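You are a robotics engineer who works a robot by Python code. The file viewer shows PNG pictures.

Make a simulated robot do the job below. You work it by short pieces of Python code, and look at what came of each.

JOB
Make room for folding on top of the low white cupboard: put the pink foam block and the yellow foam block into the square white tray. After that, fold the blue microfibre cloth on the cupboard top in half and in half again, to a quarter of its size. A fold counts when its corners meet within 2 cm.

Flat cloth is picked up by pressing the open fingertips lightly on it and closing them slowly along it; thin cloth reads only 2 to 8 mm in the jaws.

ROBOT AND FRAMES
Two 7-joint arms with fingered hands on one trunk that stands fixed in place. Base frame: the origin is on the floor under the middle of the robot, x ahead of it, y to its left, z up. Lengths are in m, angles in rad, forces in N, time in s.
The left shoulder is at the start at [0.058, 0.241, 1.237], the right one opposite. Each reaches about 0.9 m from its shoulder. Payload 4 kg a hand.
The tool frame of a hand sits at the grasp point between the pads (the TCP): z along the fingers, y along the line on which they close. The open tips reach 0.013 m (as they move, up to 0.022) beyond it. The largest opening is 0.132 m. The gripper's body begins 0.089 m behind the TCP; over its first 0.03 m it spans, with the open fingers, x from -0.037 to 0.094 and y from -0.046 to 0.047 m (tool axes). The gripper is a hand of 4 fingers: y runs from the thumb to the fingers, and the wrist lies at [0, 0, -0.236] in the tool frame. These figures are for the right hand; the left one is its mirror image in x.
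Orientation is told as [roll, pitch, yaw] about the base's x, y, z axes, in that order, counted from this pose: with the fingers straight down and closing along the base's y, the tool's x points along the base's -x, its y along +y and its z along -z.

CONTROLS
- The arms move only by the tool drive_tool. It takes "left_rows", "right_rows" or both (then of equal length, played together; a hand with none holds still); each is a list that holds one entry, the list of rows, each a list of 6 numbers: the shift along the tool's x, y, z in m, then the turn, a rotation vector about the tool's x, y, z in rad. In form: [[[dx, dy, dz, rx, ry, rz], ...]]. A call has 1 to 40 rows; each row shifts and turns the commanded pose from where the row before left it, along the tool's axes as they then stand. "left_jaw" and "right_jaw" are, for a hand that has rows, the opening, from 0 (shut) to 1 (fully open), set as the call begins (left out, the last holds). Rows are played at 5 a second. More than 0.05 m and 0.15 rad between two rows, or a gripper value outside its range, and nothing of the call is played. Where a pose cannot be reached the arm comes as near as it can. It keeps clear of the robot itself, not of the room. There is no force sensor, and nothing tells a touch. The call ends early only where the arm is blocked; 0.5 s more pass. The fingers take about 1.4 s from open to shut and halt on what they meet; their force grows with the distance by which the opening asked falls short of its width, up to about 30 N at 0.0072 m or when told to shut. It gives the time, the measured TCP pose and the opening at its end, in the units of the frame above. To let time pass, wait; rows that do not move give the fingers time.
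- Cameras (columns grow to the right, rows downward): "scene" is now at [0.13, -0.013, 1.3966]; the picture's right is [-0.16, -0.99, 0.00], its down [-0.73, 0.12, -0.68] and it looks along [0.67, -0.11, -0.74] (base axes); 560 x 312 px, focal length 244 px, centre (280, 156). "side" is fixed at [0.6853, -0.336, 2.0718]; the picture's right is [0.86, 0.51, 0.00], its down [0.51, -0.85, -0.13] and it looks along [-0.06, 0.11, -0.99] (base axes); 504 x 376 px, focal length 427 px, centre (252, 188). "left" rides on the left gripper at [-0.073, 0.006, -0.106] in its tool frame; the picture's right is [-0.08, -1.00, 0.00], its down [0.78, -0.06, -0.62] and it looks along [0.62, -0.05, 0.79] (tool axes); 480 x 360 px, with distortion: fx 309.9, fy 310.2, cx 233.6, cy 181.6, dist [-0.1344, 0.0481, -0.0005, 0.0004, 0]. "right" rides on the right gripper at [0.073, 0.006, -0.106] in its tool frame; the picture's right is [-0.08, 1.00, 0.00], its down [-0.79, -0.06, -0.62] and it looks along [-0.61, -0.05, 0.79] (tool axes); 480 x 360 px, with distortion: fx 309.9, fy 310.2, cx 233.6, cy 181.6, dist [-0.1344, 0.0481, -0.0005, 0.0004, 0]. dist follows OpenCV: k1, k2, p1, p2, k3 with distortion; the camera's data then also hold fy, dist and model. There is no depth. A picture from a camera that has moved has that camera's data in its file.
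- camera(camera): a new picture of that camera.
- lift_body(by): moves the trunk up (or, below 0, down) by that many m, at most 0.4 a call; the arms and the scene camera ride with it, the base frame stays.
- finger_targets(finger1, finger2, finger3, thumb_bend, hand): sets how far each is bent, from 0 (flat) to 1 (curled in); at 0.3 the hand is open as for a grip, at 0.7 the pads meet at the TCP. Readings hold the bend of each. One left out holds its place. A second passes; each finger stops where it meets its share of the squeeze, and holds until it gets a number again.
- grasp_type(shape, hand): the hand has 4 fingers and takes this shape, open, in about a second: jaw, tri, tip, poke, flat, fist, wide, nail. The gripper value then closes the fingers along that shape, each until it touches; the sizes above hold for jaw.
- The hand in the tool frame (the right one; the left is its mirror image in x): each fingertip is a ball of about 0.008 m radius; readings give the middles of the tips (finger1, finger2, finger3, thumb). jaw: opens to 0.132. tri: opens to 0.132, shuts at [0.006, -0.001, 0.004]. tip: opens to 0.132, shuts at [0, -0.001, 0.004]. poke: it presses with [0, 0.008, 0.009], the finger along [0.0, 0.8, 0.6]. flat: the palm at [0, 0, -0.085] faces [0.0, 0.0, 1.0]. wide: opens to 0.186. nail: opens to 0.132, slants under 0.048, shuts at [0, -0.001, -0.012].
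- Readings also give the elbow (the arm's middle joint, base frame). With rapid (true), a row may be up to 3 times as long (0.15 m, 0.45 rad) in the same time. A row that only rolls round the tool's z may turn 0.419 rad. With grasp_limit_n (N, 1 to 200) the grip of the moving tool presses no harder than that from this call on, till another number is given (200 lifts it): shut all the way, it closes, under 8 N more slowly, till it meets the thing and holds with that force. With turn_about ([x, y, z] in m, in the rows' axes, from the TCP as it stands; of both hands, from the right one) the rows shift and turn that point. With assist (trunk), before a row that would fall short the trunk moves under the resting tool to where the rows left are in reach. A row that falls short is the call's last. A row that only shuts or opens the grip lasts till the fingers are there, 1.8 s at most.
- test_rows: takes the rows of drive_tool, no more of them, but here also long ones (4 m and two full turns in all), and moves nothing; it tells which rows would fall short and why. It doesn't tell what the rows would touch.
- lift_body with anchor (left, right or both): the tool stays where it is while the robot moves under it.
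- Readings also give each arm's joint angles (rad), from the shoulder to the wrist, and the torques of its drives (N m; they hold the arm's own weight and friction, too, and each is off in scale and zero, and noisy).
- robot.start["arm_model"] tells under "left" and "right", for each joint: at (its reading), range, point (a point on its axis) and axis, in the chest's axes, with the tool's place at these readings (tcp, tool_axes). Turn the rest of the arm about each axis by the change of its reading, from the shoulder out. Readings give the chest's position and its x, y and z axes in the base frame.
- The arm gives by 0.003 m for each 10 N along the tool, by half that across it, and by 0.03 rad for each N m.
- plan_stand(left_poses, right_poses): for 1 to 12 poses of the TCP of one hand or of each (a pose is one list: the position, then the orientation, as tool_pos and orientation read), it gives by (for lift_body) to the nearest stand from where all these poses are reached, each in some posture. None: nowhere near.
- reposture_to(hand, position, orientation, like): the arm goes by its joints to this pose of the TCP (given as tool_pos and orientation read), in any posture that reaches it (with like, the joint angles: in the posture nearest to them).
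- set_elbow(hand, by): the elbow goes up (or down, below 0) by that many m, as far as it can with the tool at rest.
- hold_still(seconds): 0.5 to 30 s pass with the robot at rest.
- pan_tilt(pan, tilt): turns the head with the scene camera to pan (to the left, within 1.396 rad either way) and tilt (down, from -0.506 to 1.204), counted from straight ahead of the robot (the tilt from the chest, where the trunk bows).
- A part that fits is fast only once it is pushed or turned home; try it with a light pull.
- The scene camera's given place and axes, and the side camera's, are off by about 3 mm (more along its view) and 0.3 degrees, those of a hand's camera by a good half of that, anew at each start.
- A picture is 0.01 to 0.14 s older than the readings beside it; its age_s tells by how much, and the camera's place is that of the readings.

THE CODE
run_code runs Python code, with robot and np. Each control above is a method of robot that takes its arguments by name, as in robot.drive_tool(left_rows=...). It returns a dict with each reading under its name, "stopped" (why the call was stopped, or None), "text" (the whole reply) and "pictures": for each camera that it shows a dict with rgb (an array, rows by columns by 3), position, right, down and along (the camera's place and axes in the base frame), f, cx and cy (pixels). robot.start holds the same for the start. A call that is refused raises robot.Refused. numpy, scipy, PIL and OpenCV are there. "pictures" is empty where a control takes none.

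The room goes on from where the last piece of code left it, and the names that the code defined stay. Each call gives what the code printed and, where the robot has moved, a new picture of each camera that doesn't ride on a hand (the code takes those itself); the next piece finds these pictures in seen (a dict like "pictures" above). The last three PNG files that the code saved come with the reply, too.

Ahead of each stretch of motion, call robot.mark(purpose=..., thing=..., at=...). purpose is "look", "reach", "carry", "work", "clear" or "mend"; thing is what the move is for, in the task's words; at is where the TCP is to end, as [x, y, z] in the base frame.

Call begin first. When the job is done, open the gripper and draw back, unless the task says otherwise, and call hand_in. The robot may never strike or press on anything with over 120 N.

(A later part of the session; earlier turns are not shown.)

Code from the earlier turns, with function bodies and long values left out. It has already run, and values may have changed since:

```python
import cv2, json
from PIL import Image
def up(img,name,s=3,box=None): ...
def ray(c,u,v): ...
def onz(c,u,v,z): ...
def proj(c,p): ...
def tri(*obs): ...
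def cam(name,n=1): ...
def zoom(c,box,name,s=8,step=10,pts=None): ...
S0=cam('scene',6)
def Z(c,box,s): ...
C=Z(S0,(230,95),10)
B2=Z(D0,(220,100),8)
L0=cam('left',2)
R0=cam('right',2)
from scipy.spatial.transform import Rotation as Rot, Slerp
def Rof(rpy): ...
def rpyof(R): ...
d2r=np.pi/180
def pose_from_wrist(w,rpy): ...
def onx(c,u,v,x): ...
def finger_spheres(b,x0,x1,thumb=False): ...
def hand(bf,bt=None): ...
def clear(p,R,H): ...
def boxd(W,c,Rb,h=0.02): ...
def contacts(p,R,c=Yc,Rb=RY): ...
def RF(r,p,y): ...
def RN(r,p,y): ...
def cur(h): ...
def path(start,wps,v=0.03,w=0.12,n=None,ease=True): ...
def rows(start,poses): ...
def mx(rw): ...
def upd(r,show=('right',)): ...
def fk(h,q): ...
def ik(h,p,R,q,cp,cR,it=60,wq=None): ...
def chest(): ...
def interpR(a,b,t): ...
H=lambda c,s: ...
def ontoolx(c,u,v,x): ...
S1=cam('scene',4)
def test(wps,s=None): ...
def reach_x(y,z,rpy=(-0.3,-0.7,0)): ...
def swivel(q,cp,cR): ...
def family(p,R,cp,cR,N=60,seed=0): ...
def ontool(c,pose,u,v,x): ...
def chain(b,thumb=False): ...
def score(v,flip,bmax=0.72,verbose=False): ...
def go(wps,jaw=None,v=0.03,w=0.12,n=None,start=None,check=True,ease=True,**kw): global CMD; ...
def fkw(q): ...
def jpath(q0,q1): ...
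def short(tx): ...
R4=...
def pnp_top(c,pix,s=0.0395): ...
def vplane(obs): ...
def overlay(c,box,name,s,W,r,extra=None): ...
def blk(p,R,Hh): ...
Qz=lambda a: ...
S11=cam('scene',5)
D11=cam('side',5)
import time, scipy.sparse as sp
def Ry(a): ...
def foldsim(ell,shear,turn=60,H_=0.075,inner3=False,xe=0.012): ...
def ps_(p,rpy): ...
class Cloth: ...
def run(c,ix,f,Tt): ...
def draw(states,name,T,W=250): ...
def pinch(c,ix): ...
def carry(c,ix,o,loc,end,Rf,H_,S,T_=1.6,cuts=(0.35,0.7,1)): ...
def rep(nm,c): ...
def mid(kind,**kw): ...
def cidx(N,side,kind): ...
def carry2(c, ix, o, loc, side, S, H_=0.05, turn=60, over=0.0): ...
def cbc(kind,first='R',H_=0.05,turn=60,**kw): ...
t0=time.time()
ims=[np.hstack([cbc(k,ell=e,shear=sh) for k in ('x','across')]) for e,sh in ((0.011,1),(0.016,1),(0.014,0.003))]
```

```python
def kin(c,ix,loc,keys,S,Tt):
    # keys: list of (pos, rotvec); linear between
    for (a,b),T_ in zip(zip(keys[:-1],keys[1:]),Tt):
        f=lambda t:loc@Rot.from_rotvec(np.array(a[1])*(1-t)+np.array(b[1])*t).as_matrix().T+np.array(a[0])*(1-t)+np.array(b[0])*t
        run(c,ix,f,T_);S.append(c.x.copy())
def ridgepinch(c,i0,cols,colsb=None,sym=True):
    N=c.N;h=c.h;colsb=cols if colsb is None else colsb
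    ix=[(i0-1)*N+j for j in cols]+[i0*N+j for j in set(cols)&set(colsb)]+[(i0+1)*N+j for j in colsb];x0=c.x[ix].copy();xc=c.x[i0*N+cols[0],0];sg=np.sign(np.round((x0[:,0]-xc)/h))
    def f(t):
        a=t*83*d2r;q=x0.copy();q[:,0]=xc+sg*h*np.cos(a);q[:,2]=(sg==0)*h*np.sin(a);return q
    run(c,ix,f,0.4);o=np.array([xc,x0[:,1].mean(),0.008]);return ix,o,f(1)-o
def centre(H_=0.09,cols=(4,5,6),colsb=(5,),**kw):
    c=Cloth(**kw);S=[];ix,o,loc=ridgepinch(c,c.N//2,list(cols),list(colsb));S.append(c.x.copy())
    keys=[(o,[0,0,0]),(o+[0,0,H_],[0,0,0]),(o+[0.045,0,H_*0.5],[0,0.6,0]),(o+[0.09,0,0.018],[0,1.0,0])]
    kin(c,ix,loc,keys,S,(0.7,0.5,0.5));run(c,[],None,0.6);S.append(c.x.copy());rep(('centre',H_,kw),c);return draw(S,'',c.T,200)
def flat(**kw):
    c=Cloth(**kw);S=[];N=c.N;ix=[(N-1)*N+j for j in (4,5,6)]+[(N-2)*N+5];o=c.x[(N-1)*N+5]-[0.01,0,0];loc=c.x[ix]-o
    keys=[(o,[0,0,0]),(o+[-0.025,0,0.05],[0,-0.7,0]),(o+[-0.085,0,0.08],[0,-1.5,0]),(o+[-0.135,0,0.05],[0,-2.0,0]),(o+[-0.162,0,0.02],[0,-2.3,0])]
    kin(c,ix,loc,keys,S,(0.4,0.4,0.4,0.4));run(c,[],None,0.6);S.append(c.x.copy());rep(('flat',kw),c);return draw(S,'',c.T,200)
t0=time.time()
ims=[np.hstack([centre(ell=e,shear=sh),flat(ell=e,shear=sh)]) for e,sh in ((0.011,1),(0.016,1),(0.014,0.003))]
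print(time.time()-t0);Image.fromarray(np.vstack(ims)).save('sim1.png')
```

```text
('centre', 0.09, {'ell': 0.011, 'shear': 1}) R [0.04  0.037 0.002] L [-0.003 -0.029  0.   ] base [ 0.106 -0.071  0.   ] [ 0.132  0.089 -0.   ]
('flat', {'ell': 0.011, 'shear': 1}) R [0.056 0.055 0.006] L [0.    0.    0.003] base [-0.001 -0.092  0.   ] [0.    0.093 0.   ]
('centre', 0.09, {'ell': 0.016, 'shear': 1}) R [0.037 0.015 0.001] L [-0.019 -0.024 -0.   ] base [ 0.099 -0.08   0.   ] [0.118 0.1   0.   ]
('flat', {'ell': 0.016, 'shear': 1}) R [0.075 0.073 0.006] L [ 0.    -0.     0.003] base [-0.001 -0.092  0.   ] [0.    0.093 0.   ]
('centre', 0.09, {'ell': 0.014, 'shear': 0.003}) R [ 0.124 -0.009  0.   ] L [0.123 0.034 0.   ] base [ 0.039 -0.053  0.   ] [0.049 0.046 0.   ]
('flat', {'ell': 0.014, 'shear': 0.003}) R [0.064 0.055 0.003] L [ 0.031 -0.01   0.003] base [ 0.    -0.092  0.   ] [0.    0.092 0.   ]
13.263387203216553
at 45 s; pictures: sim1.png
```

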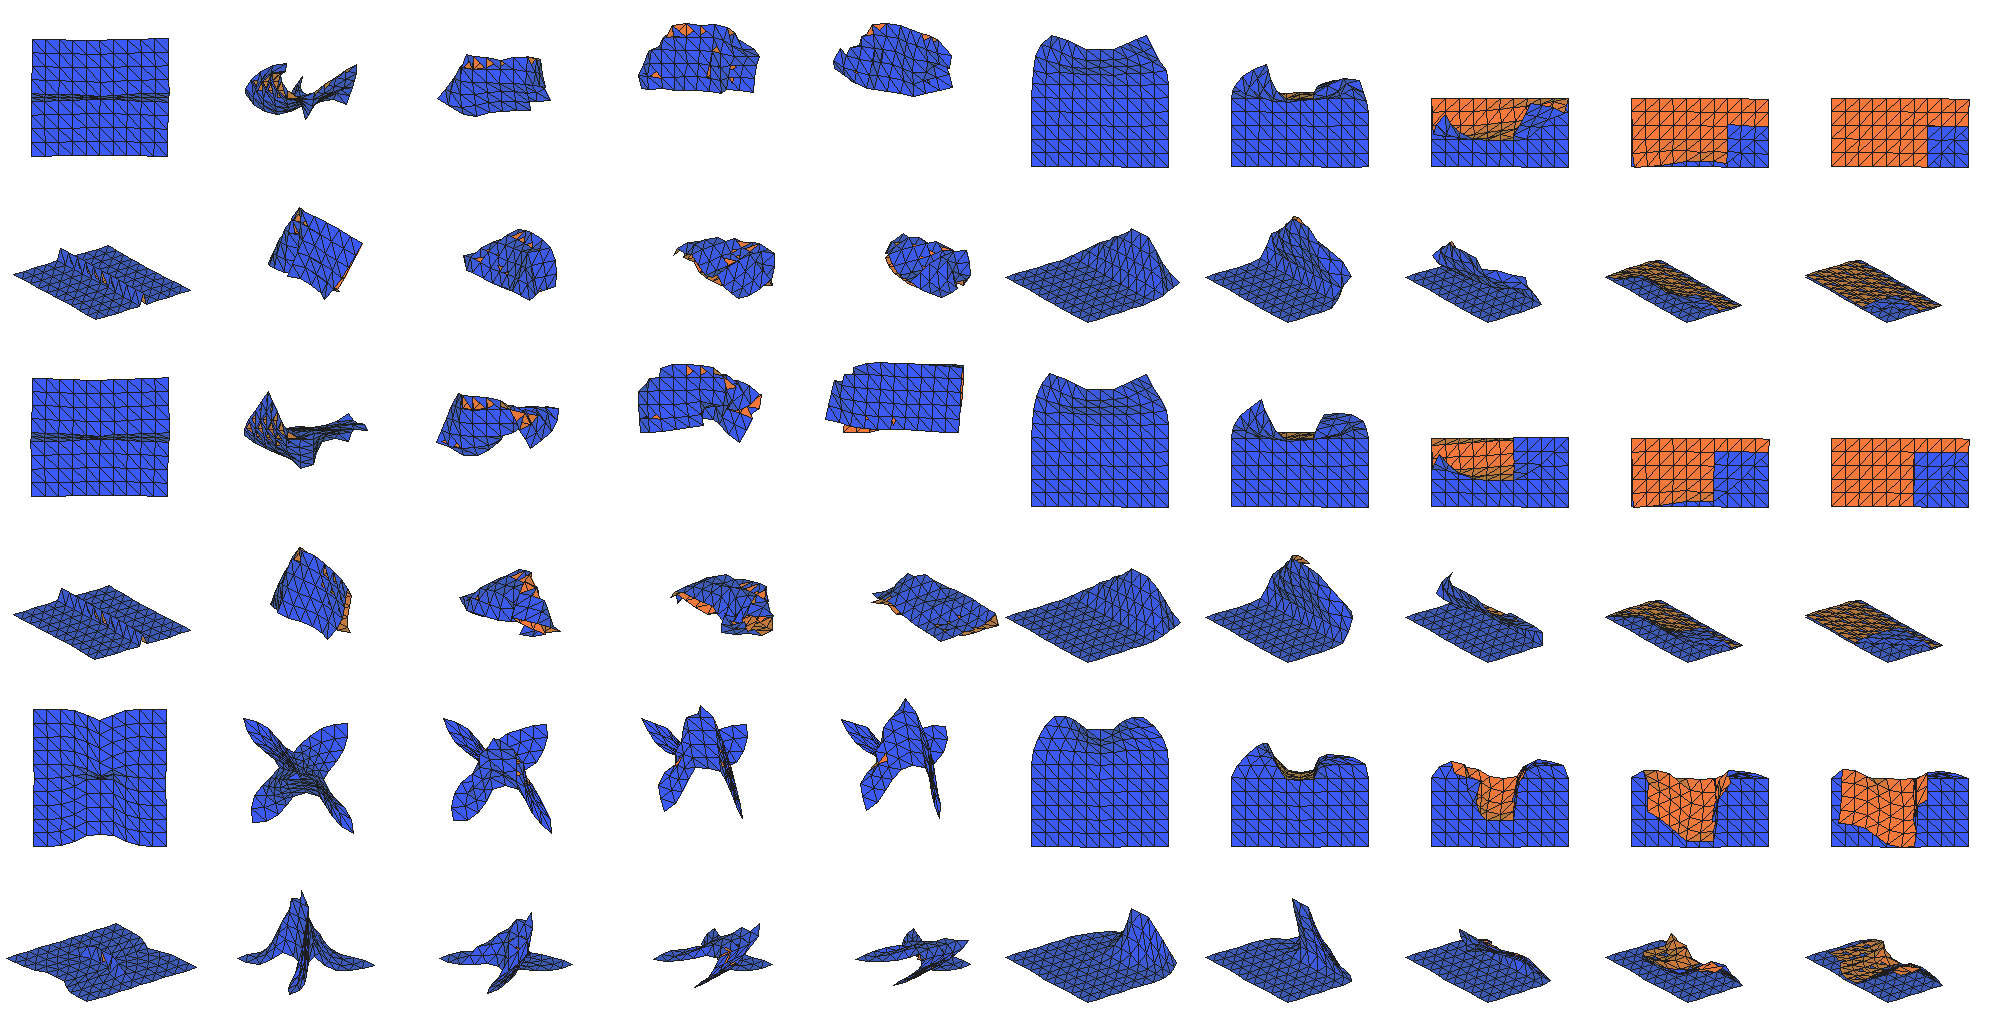

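View /workdir/runs/start0/sim1.png

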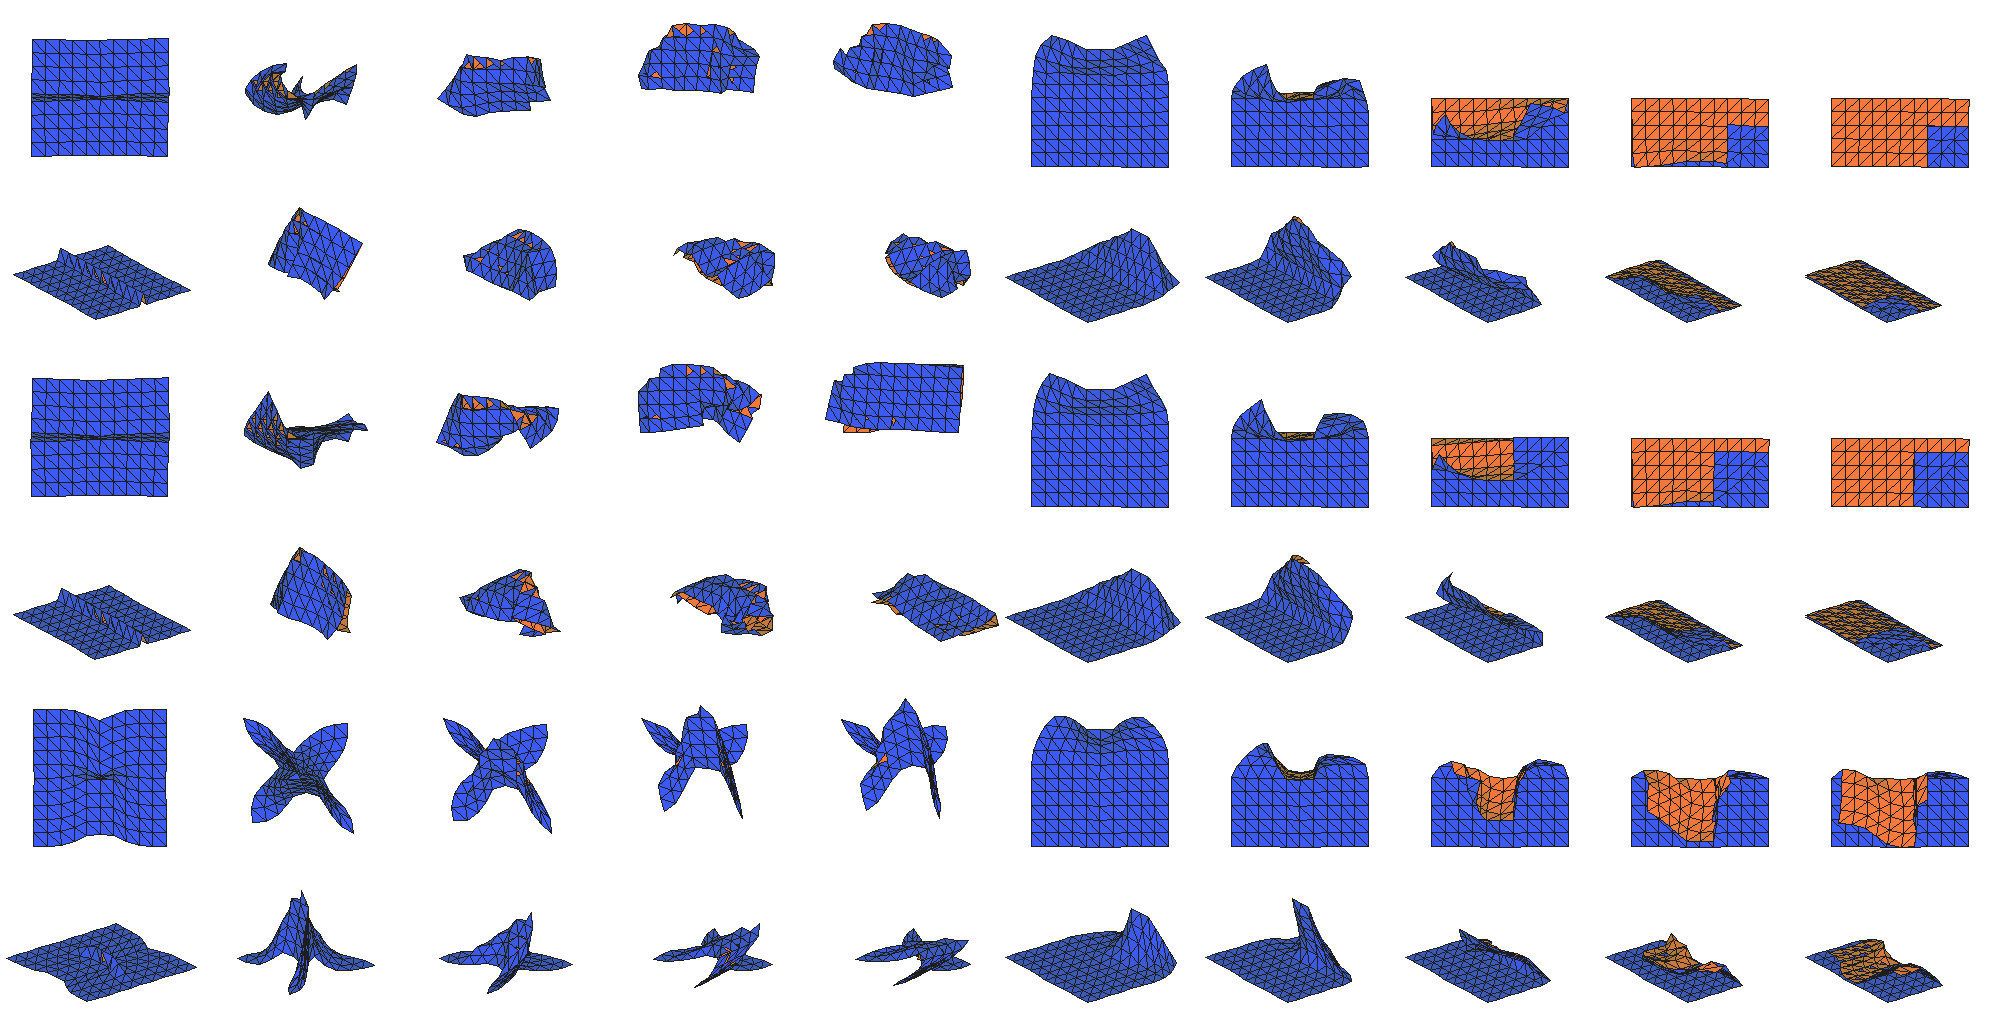

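```python
import os
print(os.cpu_count())
def cbc1(kind,turn,H_=0.05,both=False,**kw):
    c=Cloth(**kw);S=[]
    for side in ('R','L')[:2 if both else 1]:
        ix=cidx(c.N,side,kind);o,loc=pinch(c,ix)
        L=c.h*(c.N-1);m=c.x0[ix].mean(0);
        if kind in('x','diag'): m=c.x0[ix[0]]
        u=loc[2]-loc[0];u0=c.x0[ix[2]]-c.x0[ix[0]];dy=np.arctan2(u0[1],u0[0])-np.arctan2(u[1],u[0])
        Rf=Ry(-turn)@Rot.from_euler('z',dy).as_matrix()
        carry(c,ix,o,loc,[L-m[0]-0.004,m[1],0.022],Rf,H_,S,T_=1.2,cuts=(1,))
    rep((kind,turn,kw),c);return draw(S,'',c.T,170)
t0=time.time()
ims=[np.hstack([cbc1(k,tn,both=True,ell=0.013,shear=0.01,diag=2) for tn in (0,50,95)]) for k in ('x','y','diag','across')]
print(time.time()-t0);Image.fromarray(np.vstack(ims)).save('sim1.png')
```

```text
2
('x', 0, {'ell': 0.013, 'shear': 0.01, 'diag': 2}) R [0.075 0.006 0.001] L [ 0.038 -0.     0.006] base [ 0.    -0.092  0.   ] [0.002 0.092 0.   ]
('x', 50, {'ell': 0.013, 'shear': 0.01, 'diag': 2}) R [0.048 0.018 0.006] L [0.038 0.01  0.005] base [ 0.    -0.092  0.   ] [0.002 0.092 0.   ]
('x', 95, {'ell': 0.013, 'shear': 0.01, 'diag': 2}) R [0.05  0.021 0.006] L [0.04  0.014 0.003] base [ 0.    -0.092  0.   ] [0.002 0.092 0.   ]
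('y', 0, {'ell': 0.013, 'shear': 0.01, 'diag': 2}) R [0.036 0.019 0.006] L [ 0.046 -0.002  0.006] base [ 0.006 -0.092  0.   ] [0.004 0.092 0.   ]
('y', 50, {'ell': 0.013, 'shear': 0.01, 'diag': 2}) R [0.07  0.023 0.006] L [ 0.025 -0.015  0.005] base [ 0.005 -0.092  0.   ] [0.007 0.092 0.   ]
('y', 95, {'ell': 0.013, 'shear': 0.01, 'diag': 2}) R [0.015 0.028 0.003] L [-0.012 -0.019  0.   ] base [ 0.007 -0.092  0.   ] [0.008 0.092 0.   ]
('diag', 0, {'ell': 0.013, 'shear': 0.01, 'diag': 2}) R [0.057 0.042 0.005] L [ 0.054 -0.009  0.006] base [-0.002 -0.092  0.   ] [0.003 0.092 0.   ]
('diag', 50, {'ell': 0.013, 'shear': 0.01, 'diag': 2}) R [0.038 0.016 0.003] L [0.039 0.005 0.005] base [-0.002 -0.092  0.   ] [0.004 0.092 0.   ]
('diag', 95, {'ell': 0.013, 'shear': 0.01, 'diag': 2}) R [0.043 0.022 0.006] L [ 0.042 -0.018  0.003] base [-0.002 -0.092  0.   ] [0.001 0.092 0.   ]
('across', 0, {'ell': 0.013, 'shear': 0.01, 'diag': 2}) R [0.049 0.027 0.005] L [0.004 0.011 0.004] base [ 0.    -0.092  0.   ] [-0.001  0.092  0.   ]
('across', 50, {'ell': 0.013, 'shear': 0.01, 'diag': 2}) R [0.07  0.03  0.006] L [ 0.007  0.011 -0.   ] base [ 0.    -0.092  0.   ] [0.002 0.092 0.   ]
('across', 95, {'ell': 0.013, 'shear': 0.01, 'diag': 2}) R [0.038 0.023 0.006] L [0.017 0.    0.003] base [ 0.001 -0.092  0.   ] [0.004 0.092 0.   ]
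46.4817430973053
at 45 s; pictures: none, as the robot has not moved
```

View /workdir/runs/start0/sim1.png

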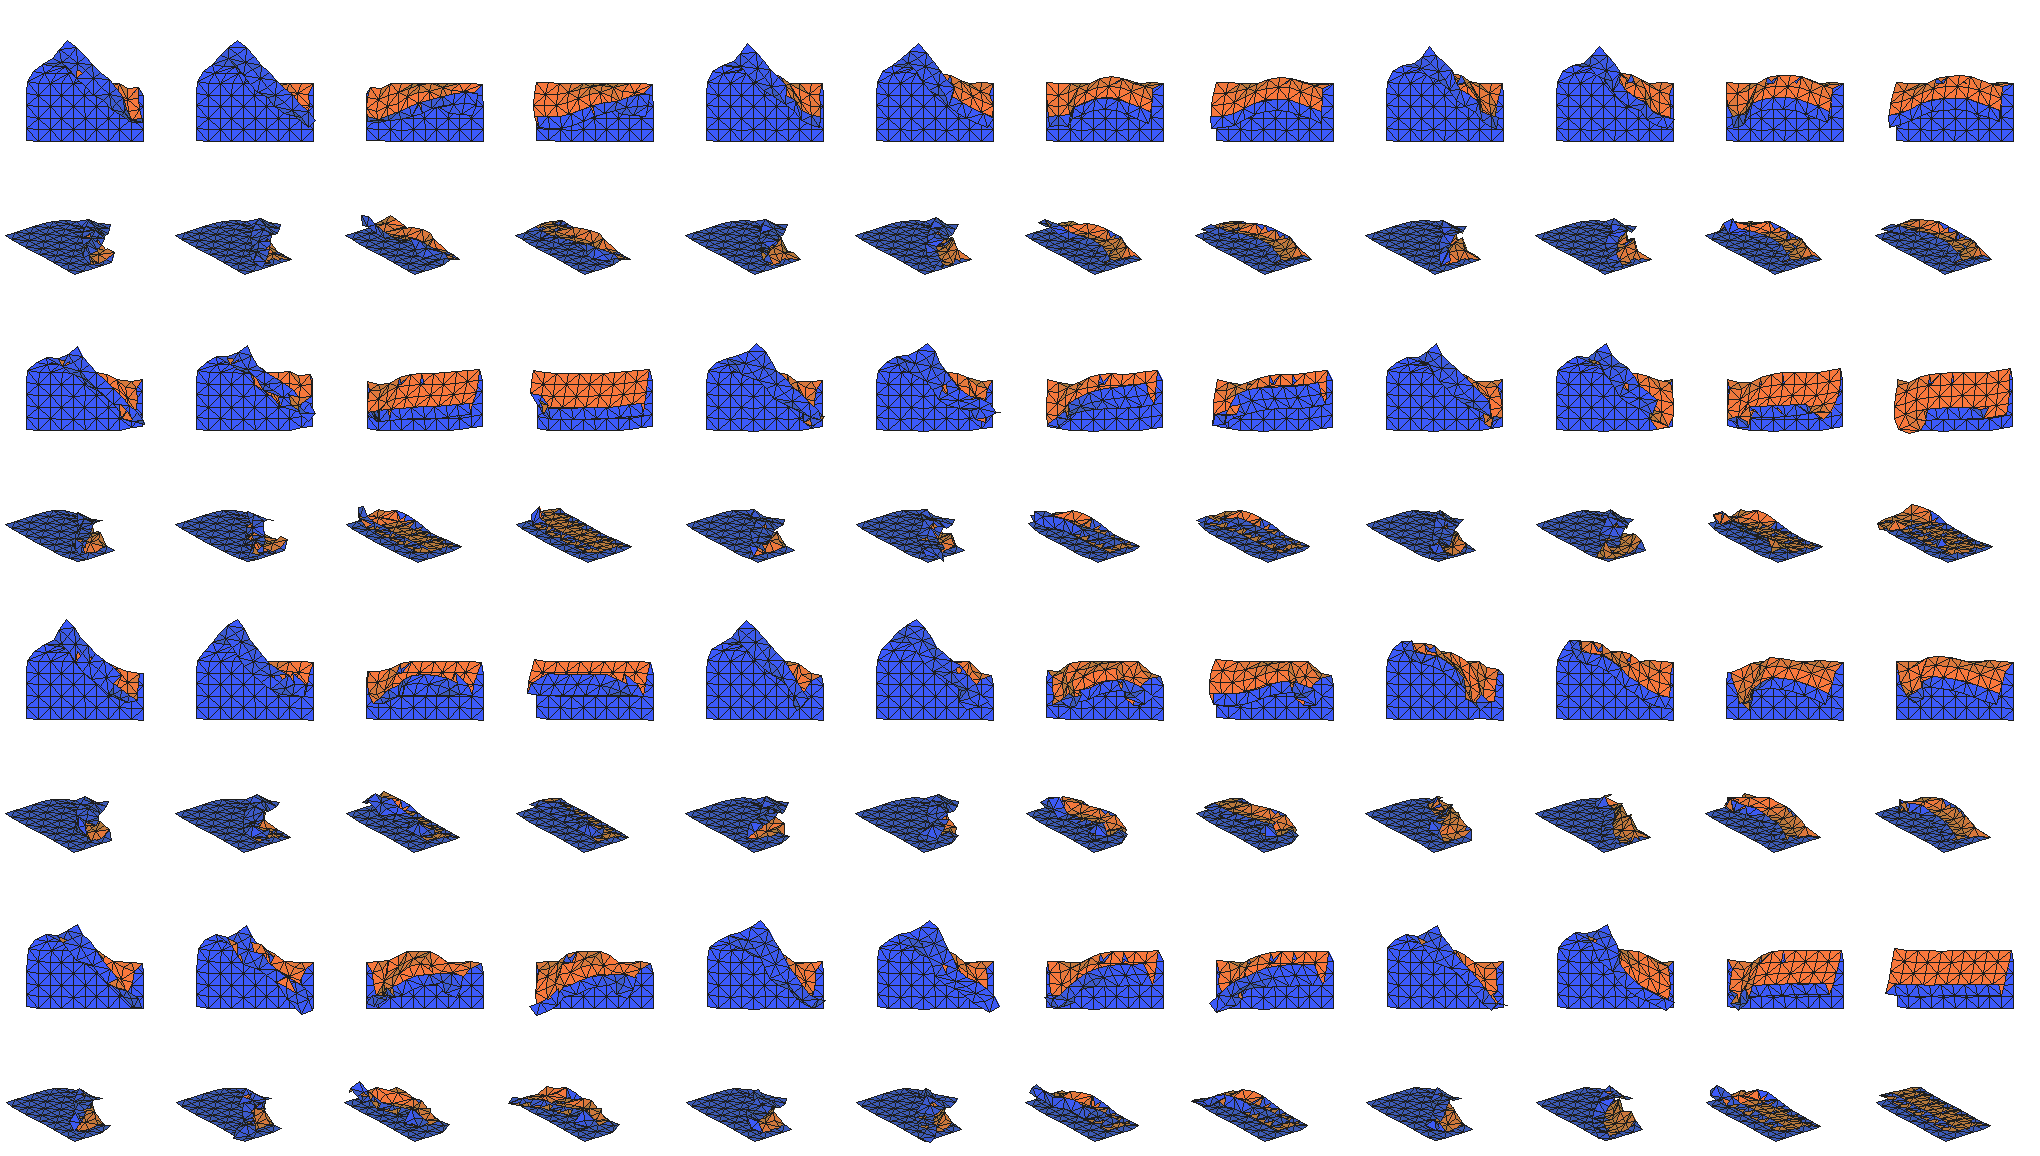

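```python
S=Z(S11,(380,85),10);Dd=Z(D11,(145,220),10);E=H(R0,3);A4=Z(S1,(350,105),10)
CN={}
for nm,a,b,c,d in (('NL',(432,689),(570,112),(725,537),(288,570)),('FL',(143,190),(1075,508),(706,797),(130,175)),('FR',(828,158),(668,1050),(379,789),(655,150)),('NR',(1262,656),(158,622),(315,526),(893,548))):
    CN[nm]=tri(S(*a),Dd(*b),E(*c),A4(*d));print(nm,CN[nm],onz(*Dd(*b),0.857).round(4),onz(*E(*c),0.857).round(4))
def topview(c,z,box=(0.48,0.80,-0.66,-0.16),res=0.0005):
    xs=np.arange(box[1],box[0],-res);ys=np.arange(box[3],box[2],-res);X,Y=np.meshgrid(xs,ys,indexing='ij')
    uv=proj(c,np.c_[X.ravel(),Y.ravel(),np.full(X.size,z)]);o=0 if 'dist' in c else 0.5
    im=cv2.remap(c['rgb'],(uv[0]-o).reshape(X.shape).astype(np.float32),(uv[1]-o).reshape(X.shape).astype(np.float32),cv2.INTER_CUBIC).copy()
    for x in np.arange(np.ceil(box[0]*50)/50,box[1],0.02):
        v=int((box[1]-x)/res);cv2.line(im,(0,v),(8,v),(255,0,0),1);cv2.putText(im,'%.2f'%x,(10,v+4),0,0.38,(255,0,0),1)
    for y in np.arange(np.ceil(box[2]*50)/50,box[3],0.02):
        u=int((box[3]-y)/res);cv2.line(im,(u,0),(u,8),(255,0,0),1);cv2.putText(im,'%.2f'%-y,(u-14,20),0,0.38,(255,0,0),1)
    return im
bx=(0.49,0.76,-0.62,-0.34)
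Image.fromarray(np.hstack([topview(c,0.857,bx) for c in (D11,S11,R0)])).save('a.png')
```

```text
NL (array([ 0.5497, -0.3788,  0.8555]), [0.0024, 0.0033, 0.0006, 0.0012]) [ 0.5475 -0.3811  0.857 ] [ 0.5493 -0.3789  0.857 ]
FL (array([ 0.7276, -0.4011,  0.8586]), [0.0021, 0.002, 0.0017, 0.0002]) [ 0.7266 -0.4028  0.857 ] [ 0.7326 -0.4011  0.857 ]
FR (array([ 0.7066, -0.5835,  0.8619]), [0.0013, 0.0022, 0.001, 0.0005]) [ 0.7053 -0.5863  0.857 ] [ 0.7143 -0.5868  0.857 ]
NR (array([ 0.5261, -0.5575,  0.8593]), [0.002, 0.0038, 0.001, 0.0014]) [ 0.5229 -0.5604  0.857 ] [ 0.5289 -0.5591  0.857 ]
at 45 s; pictures: a.png
```

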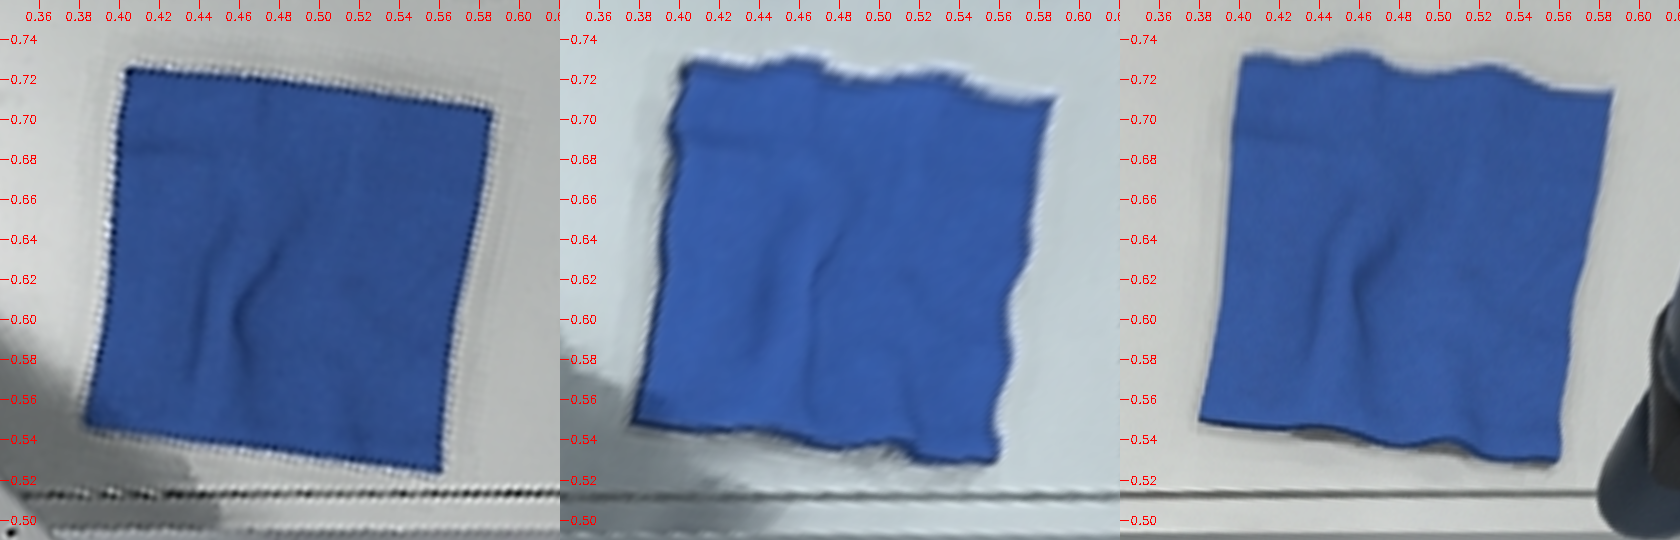

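```python
def lw(w,rpy):
    R=Rof(np.array(rpy)*d2r);return robot.plan_stand(left_poses=[[float(a) for a in np.r_[np.array(w)+0.236*R[:,2],np.array(rpy)*d2r]]])['by']
for z in (1.0,1.07,1.15):
    for x in (0.36,0.42,0.48,0.54,0.60,0.66):
        print(z,x,[(y,lw([x,y,z],(0,-35,-55))) for y in (-0.10,-0.14,-0.17,-0.20,-0.23)])
```

```text
1.0 0.36 [(-0.1, 0.0), (-0.14, None), (-0.17, None), (-0.2, None), (-0.23, None)]
1.0 0.42 [(-0.1, 0.0), (-0.14, -0.1), (-0.17, None), (-0.2, None), (-0.23, None)]
1.0 0.48 [(-0.1, 0.0), (-0.14, None), (-0.17, None), (-0.2, None), (-0.23, None)]
1.0 0.54 [(-0.1, -0.1), (-0.14, None), (-0.17, None), (-0.2, None), (-0.23, None)]
1.0 0.6 [(-0.1, None), (-0.14, None), (-0.17, None), (-0.2, None), (-0.23, None)]
1.0 0.66 [(-0.1, None), (-0.14, None), (-0.17, None), (-0.2, None), (-0.23, None)]
1.07 0.36 [(-0.1, 0.0), (-0.14, -0.1), (-0.17, None), (-0.2, None), (-0.23, None)]
1.07 0.42 [(-0.1, 0.0), (-0.14, -0.1), (-0.17, -0.1), (-0.2, None), (-0.23, None)]
1.07 0.48 [(-0.1, -0.1), (-0.14, 0.0), (-0.17, None), (-0.2, None), (-0.23, None)]
1.07 0.54 [(-0.1, -0.1), (-0.14, -0.1), (-0.17, None), (-0.2, None), (-0.23, None)]
1.07 0.6 [(-0.1, None), (-0.14, None), (-0.17, None), (-0.2, None), (-0.23, None)]
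1.07 0.66 [(-0.1, -0.1), (-0.14, -0.1), (-0.17, None), (-0.2, None), (-0.23, None)]
1.15 0.36 [(-0.1, 0.0), (-0.14, 0.0), (-0.17, None), (-0.2, None), (-0.23, None)]
1.15 0.42 [(-0.1, 0.0), (-0.14, 0.0), (-0.17, -0.1), (-0.2, None), (-0.23, None)]
1.15 0.48 [(-0.1, 0.0), (-0.14, -0.1), (-0.17, -0.1), (-0.2, None), (-0.23, None)]
1.15 0.54 [(-0.1, -0.1), (-0.14, -0.1), (-0.17, None), (-0.2, None), (-0.23, None)]
1.15 0.6 [(-0.1, -0.1), (-0.14, -0.1), (-0.17, None), (-0.2, None), (-0.23, None)]
1.15 0.66 [(-0.1, -0.1), (-0.14, -0.1), (-0.17, None), (-0.2, None), (-0.23, None)]
at 45 s; pictures: scene, side
```

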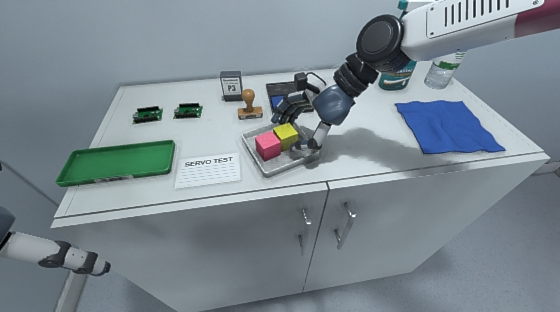

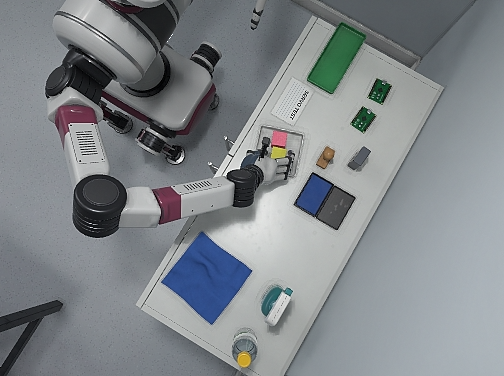

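```python
def two(kind,spread=False,Hh=0.165,drag=0.0,**kw):
    # model frame: held edge at x=L, cloth extends to -x
    c=Cloth(**kw);S=[];N=c.N;h=c.h;L=h*(N-1)
    ixs=[cidx(N,sd,kind) for sd in 'RL'];ix=ixs[0]+ixs[1];x0=c.x[ix].copy()
    def ridge(t):
        a=t*83*d2r;q=x0.copy()
        for k in (0,3):
            u=(x0[k+2]-x0[k])/2;q[k+1]=x0[k]+u*np.cos(a)+[0,0,np.linalg.norm(u)*np.sin(a)];q[k+2]=x0[k]+2*u*np.cos(a)
        return q
    run(c,ix,ridge,0.4);loc=ridge(1).copy();S.append(c.x.copy())
    free=x0[0,0]  # length from inner pinch vertex to the free edge
    Z0=[0,0,0];Hh=free+0.012
    keys=[(Z0,Z0),([-0.03,0,0.08],Z0),([-0.01,0,Hh],Z0)]
    kin(c,ix,loc,keys,S,(0.6,0.8));S.pop(-2)
    run(c,ix,lambda t:loc+keys[-1][0],0.4)
    xb=c.x[[0,N-1],0].mean()-free
    keys=[keys[-1],([-0.01-0.05,0,Hh-0.05],Z0),([-0.01-0.095,0,free-0.095],Z0)]
    kin(c,ix,loc,keys,S,(0.5,0.5));S.pop(-2)
    xe=c.x[[0,N-1],0].mean()-L
    keys=[keys[-1],([xe-0.02,0,0.035],Z0),([xe,0,0.004],Z0)]
    kin(c,ix,loc,keys,S,(0.5,0.4));S.pop(-2)
    if spread: run(c,ix,lambda t:ridge(1-0.8*t)+keys[-1][0],0.4)
    run(c,[],None,0.6);S.append(c.x.copy());rep((kind,spread,kw),c);return draw([a-[0.05,0,0] for a in S],'',c.T,200)
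t0=time.time()
ims=[np.hstack([two(k,ell=e,shear=sh) for k in ('x','y')]) for e,sh in ((0.011,1),(0.018,1),(0.013,0.01),(0.009,0.003))]
print(time.time()-t0);Image.fromarray(np.vstack(ims)).save('sim1.png')
```

```text
('x', False, {'ell': 0.011, 'shear': 1}) R [-0.037 -0.001  0.003] L [-0.037 -0.001  0.003] base [ 0.132 -0.091  0.   ] [0.132 0.094 0.   ]
('y', False, {'ell': 0.011, 'shear': 1}) R [-0.006  0.032  0.008] L [ 0.055  0.016 -0.01 ] base [ 0.089 -0.095 -0.   ] [0.021 0.05  0.01 ]
('x', False, {'ell': 0.018, 'shear': 1}) R [-0.037  0.     0.003] L [-0.033 -0.001  0.002] base [ 0.134 -0.091  0.   ] [0.131 0.094 0.   ]
('y', False, {'ell': 0.018, 'shear': 1}) R [-0.01   0.028  0.003] L [-0.     0.002  0.003] base [ 0.115 -0.098  0.   ] [0.108 0.087 0.   ]
('x', False, {'ell': 0.013, 'shear': 0.01}) R [-0.032  0.001  0.003] L [-0.037  0.003  0.003] base [ 0.132 -0.093  0.   ] [ 0.129  0.089 -0.   ]
('y', False, {'ell': 0.013, 'shear': 0.01}) R [-0.018  0.038  0.006] L [-0.008 -0.027  0.005] base [ 0.168 -0.095  0.   ] [ 0.151  0.083 -0.   ]
('x', False, {'ell': 0.009, 'shear': 0.003}) R [-0.039 -0.001  0.002] L [-0.044  0.012  0.003] base [ 0.124 -0.087  0.   ] [ 0.135  0.08  -0.   ]
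('y', False, {'ell': 0.009, 'shear': 0.003}) R [-0.022  0.041  0.003] L [-0.014 -0.031  0.005] base [ 0.154 -0.084  0.   ] [0.157 0.071 0.   ]
37.22990584373474
at 45 s; pictures: sim1.png
```

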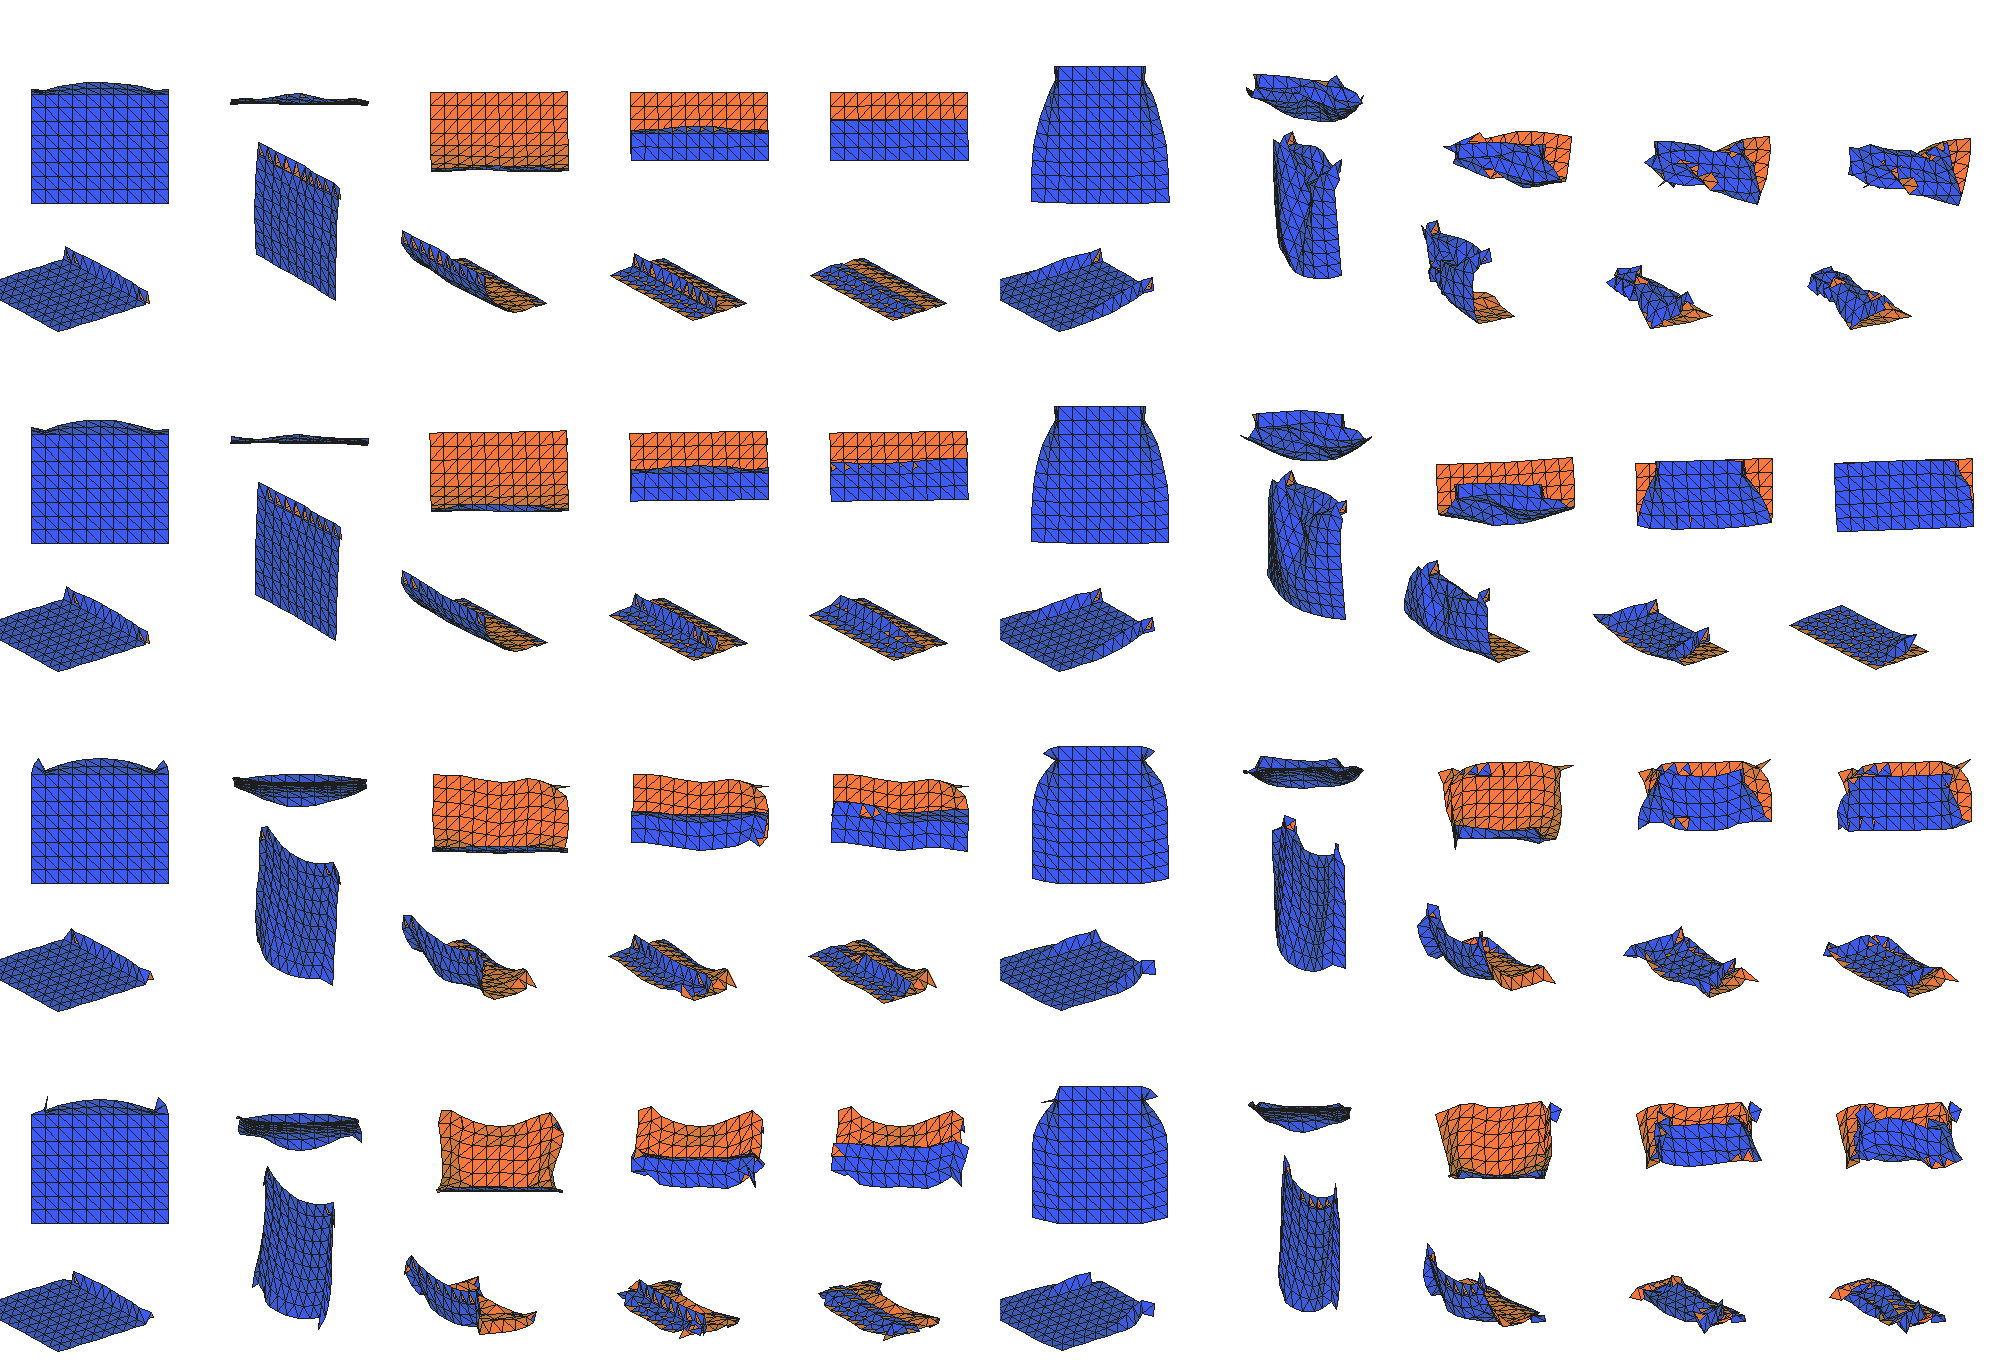

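```python
E=H(R0,3);El=H(L0,2);E4=H(R4,3)
print('handle R top',tri(E(1134,271),El(779,147),(S0,978/3,621/3)))
print('handle L top',tri(E(1343,257),El(641,131),(S0,879/3,635/3),B2(45,303),E4(232,460)))
print('front edge',[onz(*a,0.855).round(4) for a in (E(300,456),E(700,431),E(1150,401),El(100,49),El(480,72),El(900,120),E4(375,0),E4(310,330),E4(272,570))])
print('gap line',[onz(*a,0.855).round(4) for a in (E(300,497),E(700,468),E(1150,440),El(100,14),El(480,34),El(900,83),E4(418,0),E4(345,500))])
print('door gap front',tri(E(1148,275),El(757,97)) , tri(El(757,97),C(782,935),B2(68,432)))
def RE(az,th):
    # hand pointing along azimuth az, tilted th from straight down, thumb below / fingers above
    a=az*d2r;t=th*d2r;z=np.array([np.cos(a)*np.sin(t),np.sin(a)*np.sin(t),-np.cos(t)]);y=np.array([np.cos(a)*np.cos(t),np.sin(a)*np.cos(t),np.sin(t)])
    return np.c_[np.cross(y,z),y,z]
def P6(p,R): return [float(a) for a in np.r_[p,rpyof(R)]]
for az in (-35,-50,-65):
    print('L',az,[(th,robot.plan_stand(left_poses=[P6([0.489,-0.22,0.858],RE(az,th))])['by']) for th in (45,60,75,90)])
for az in (-10,10,30,50):
    print('R',az,[(th,robot.plan_stand(right_poses=[P6([0.489,-0.375,0.858],RE(az,th))])['by']) for th in (45,60,75,90)])
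```

```text
handle R top (array([ 0.4598, -0.1962,  0.8031]), [0.0008, 0.0005, 0.0011])
handle L top (array([ 0.4581, -0.1045,  0.8048]), [0.0019, 0.0026, 0.0012, 0.0032, 0.002])
front edge [array([ 0.4939, -0.5545,  0.855 ]), array([ 0.4962, -0.3856,  0.855 ]), array([ 0.4949, -0.2023,  0.855 ]), array([0.4986, 0.1967, 0.855 ]), array([0.4971, 0.0009, 0.855 ]), array([ 0.4975, -0.2314,  0.855 ]), array([0.5011, 0.0276, 0.855 ]), array([ 0.5006, -0.0538,  0.855 ]), array([ 0.5006, -0.1193,  0.855 ])]
gap line [array([ 0.5144, -0.5618,  0.855 ]), array([ 0.514, -0.387,  0.855]), array([ 0.5137, -0.1983,  0.855 ]), array([0.5152, 0.1925, 0.855 ]), array([0.5152, 0.0025, 0.855 ]), array([ 0.5161, -0.222 ,  0.855 ]), array([0.5116, 0.0298, 0.855 ]), array([ 0.5177, -0.0949,  0.855 ])]
door gap front (array([ 0.4787, -0.1795,  0.7772]), [0.0058, 0.0058]) (array([ 0.4969, -0.1508,  0.8478]), [0.0016, 0.0012, 0.0014])
L -35 [(45, -0.1), (60, None), (75, 0.0), (90, 0.1)]
L -50 [(45, 0.0), (60, 0.0), (75, 0.0), (90, 0.0)]
L -65 [(45, 0.0), (60, 0.0), (75, 0.0), (90, 0.0)]
R -10 [(45, 0.1), (60, 0.1), (75, 0.1), (90, 0.0)]
R 10 [(45, 0.1), (60, 0.1), (75, 0.0), (90, 0.0)]
R 30 [(45, 0.0), (60, 0.0), (75, 0.0), (90, 0.0)]
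R 50 [(45, 0.0), (60, 0.0), (75, 0.0), (90, 0.0)]
at 45 s; pictures: scene, side
```

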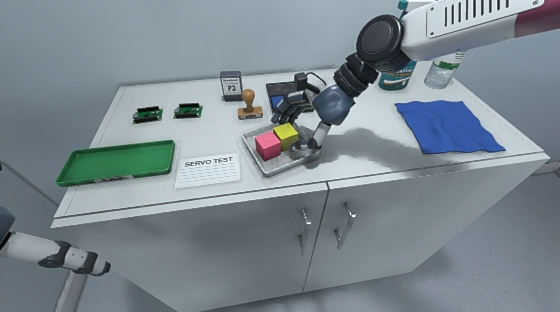

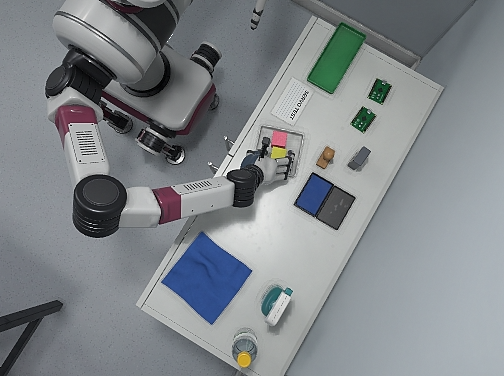

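```python
def folded(**kw):
    c=Cloth(**kw);L=c.h*(c.N-1);m=c.x0[:,0]>L/2+1e-6
    c.x[m,0]=L-c.x0[m,0];c.x[m,2]=0.0035;c.x[np.abs(c.x0[:,0]-L/2)<1e-6,2]=0.002
    run(c,[],None,0.3);return c
def fold2(where,phi=120,H_=0.07,bow=0.0,**kw):
    c=folded(**kw);N=c.N;S=[];L=c.h*(N-1)
    cells=[(0,0),(1,0),(0,1),(1,1)] if where=='corner' else [(2,0),(3,0),(2,1),(3,1)]
    ix=[i*N+j for i,j in cells]+[(N-1-i)*N+j for i,j in cells];o=c.x[ix].mean(0);loc=c.x[ix]-o
    def pose(t):
        p=o+np.array([bow*np.sin(np.pi*t),-2*o[1]*(1-np.cos(np.pi*t))/2,H_*np.sin(np.pi*t)+0.022*t])
        return loc@Rot.from_euler('x',-phi*d2r*min(1,t*1.2)).as_matrix().T+p
    a=0
    for b in (0.5,1): run(c,ix,lambda t:pose(a+(b-a)*t),0.8);S.append(c.x.copy());a=b
    run(c,[],None,0.6);S.append(c.x.copy());k=c.corners();print(where,kw,'spread',np.linalg.norm(k[:,None]-k[None],axis=2).max().round(3),'crease ends',(c.x[(N//2)*N]-c.x[(N//2)*N+N-1]).round(3))
    return draw(S,'',c.T,250)
t0=time.time()
ims=[np.hstack([fold2(w,ell=e,shear=sh) for w in ('corner','mid')]) for e,sh in ((0.011,1),(0.018,1),(0.013,0.01),(0.009,0.003))]
print(time.time()-t0);Image.fromarray(np.vstack(ims)).save('sim1.png')
```

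```text
corner {'ell': 0.011, 'shear': 1} spread 0.011 crease ends [-0.002  0.001  0.014]
mid {'ell': 0.011, 'shear': 1} spread 0.026 crease ends [-0.     0.001  0.008]
corner {'ell': 0.018, 'shear': 1} spread 0.01 crease ends [-0.001  0.002  0.008]
mid {'ell': 0.018, 'shear': 1} spread 0.01 crease ends [-0.     0.002  0.008]
corner {'ell': 0.013, 'shear': 0.01} spread 0.015 crease ends [-0.056 -0.041  0.014]
mid {'ell': 0.013, 'shear': 0.01} spread 0.013 crease ends [ 0.001 -0.     0.003]
corner {'ell': 0.009, 'shear': 0.003} spread 0.015 crease ends [-0.056 -0.048  0.014]
mid {'ell': 0.009, 'shear': 0.003} spread 0.029 crease ends [-0.001 -0.     0.003]
28.67781686782837
at 45 s; pictures: sim1.png
```

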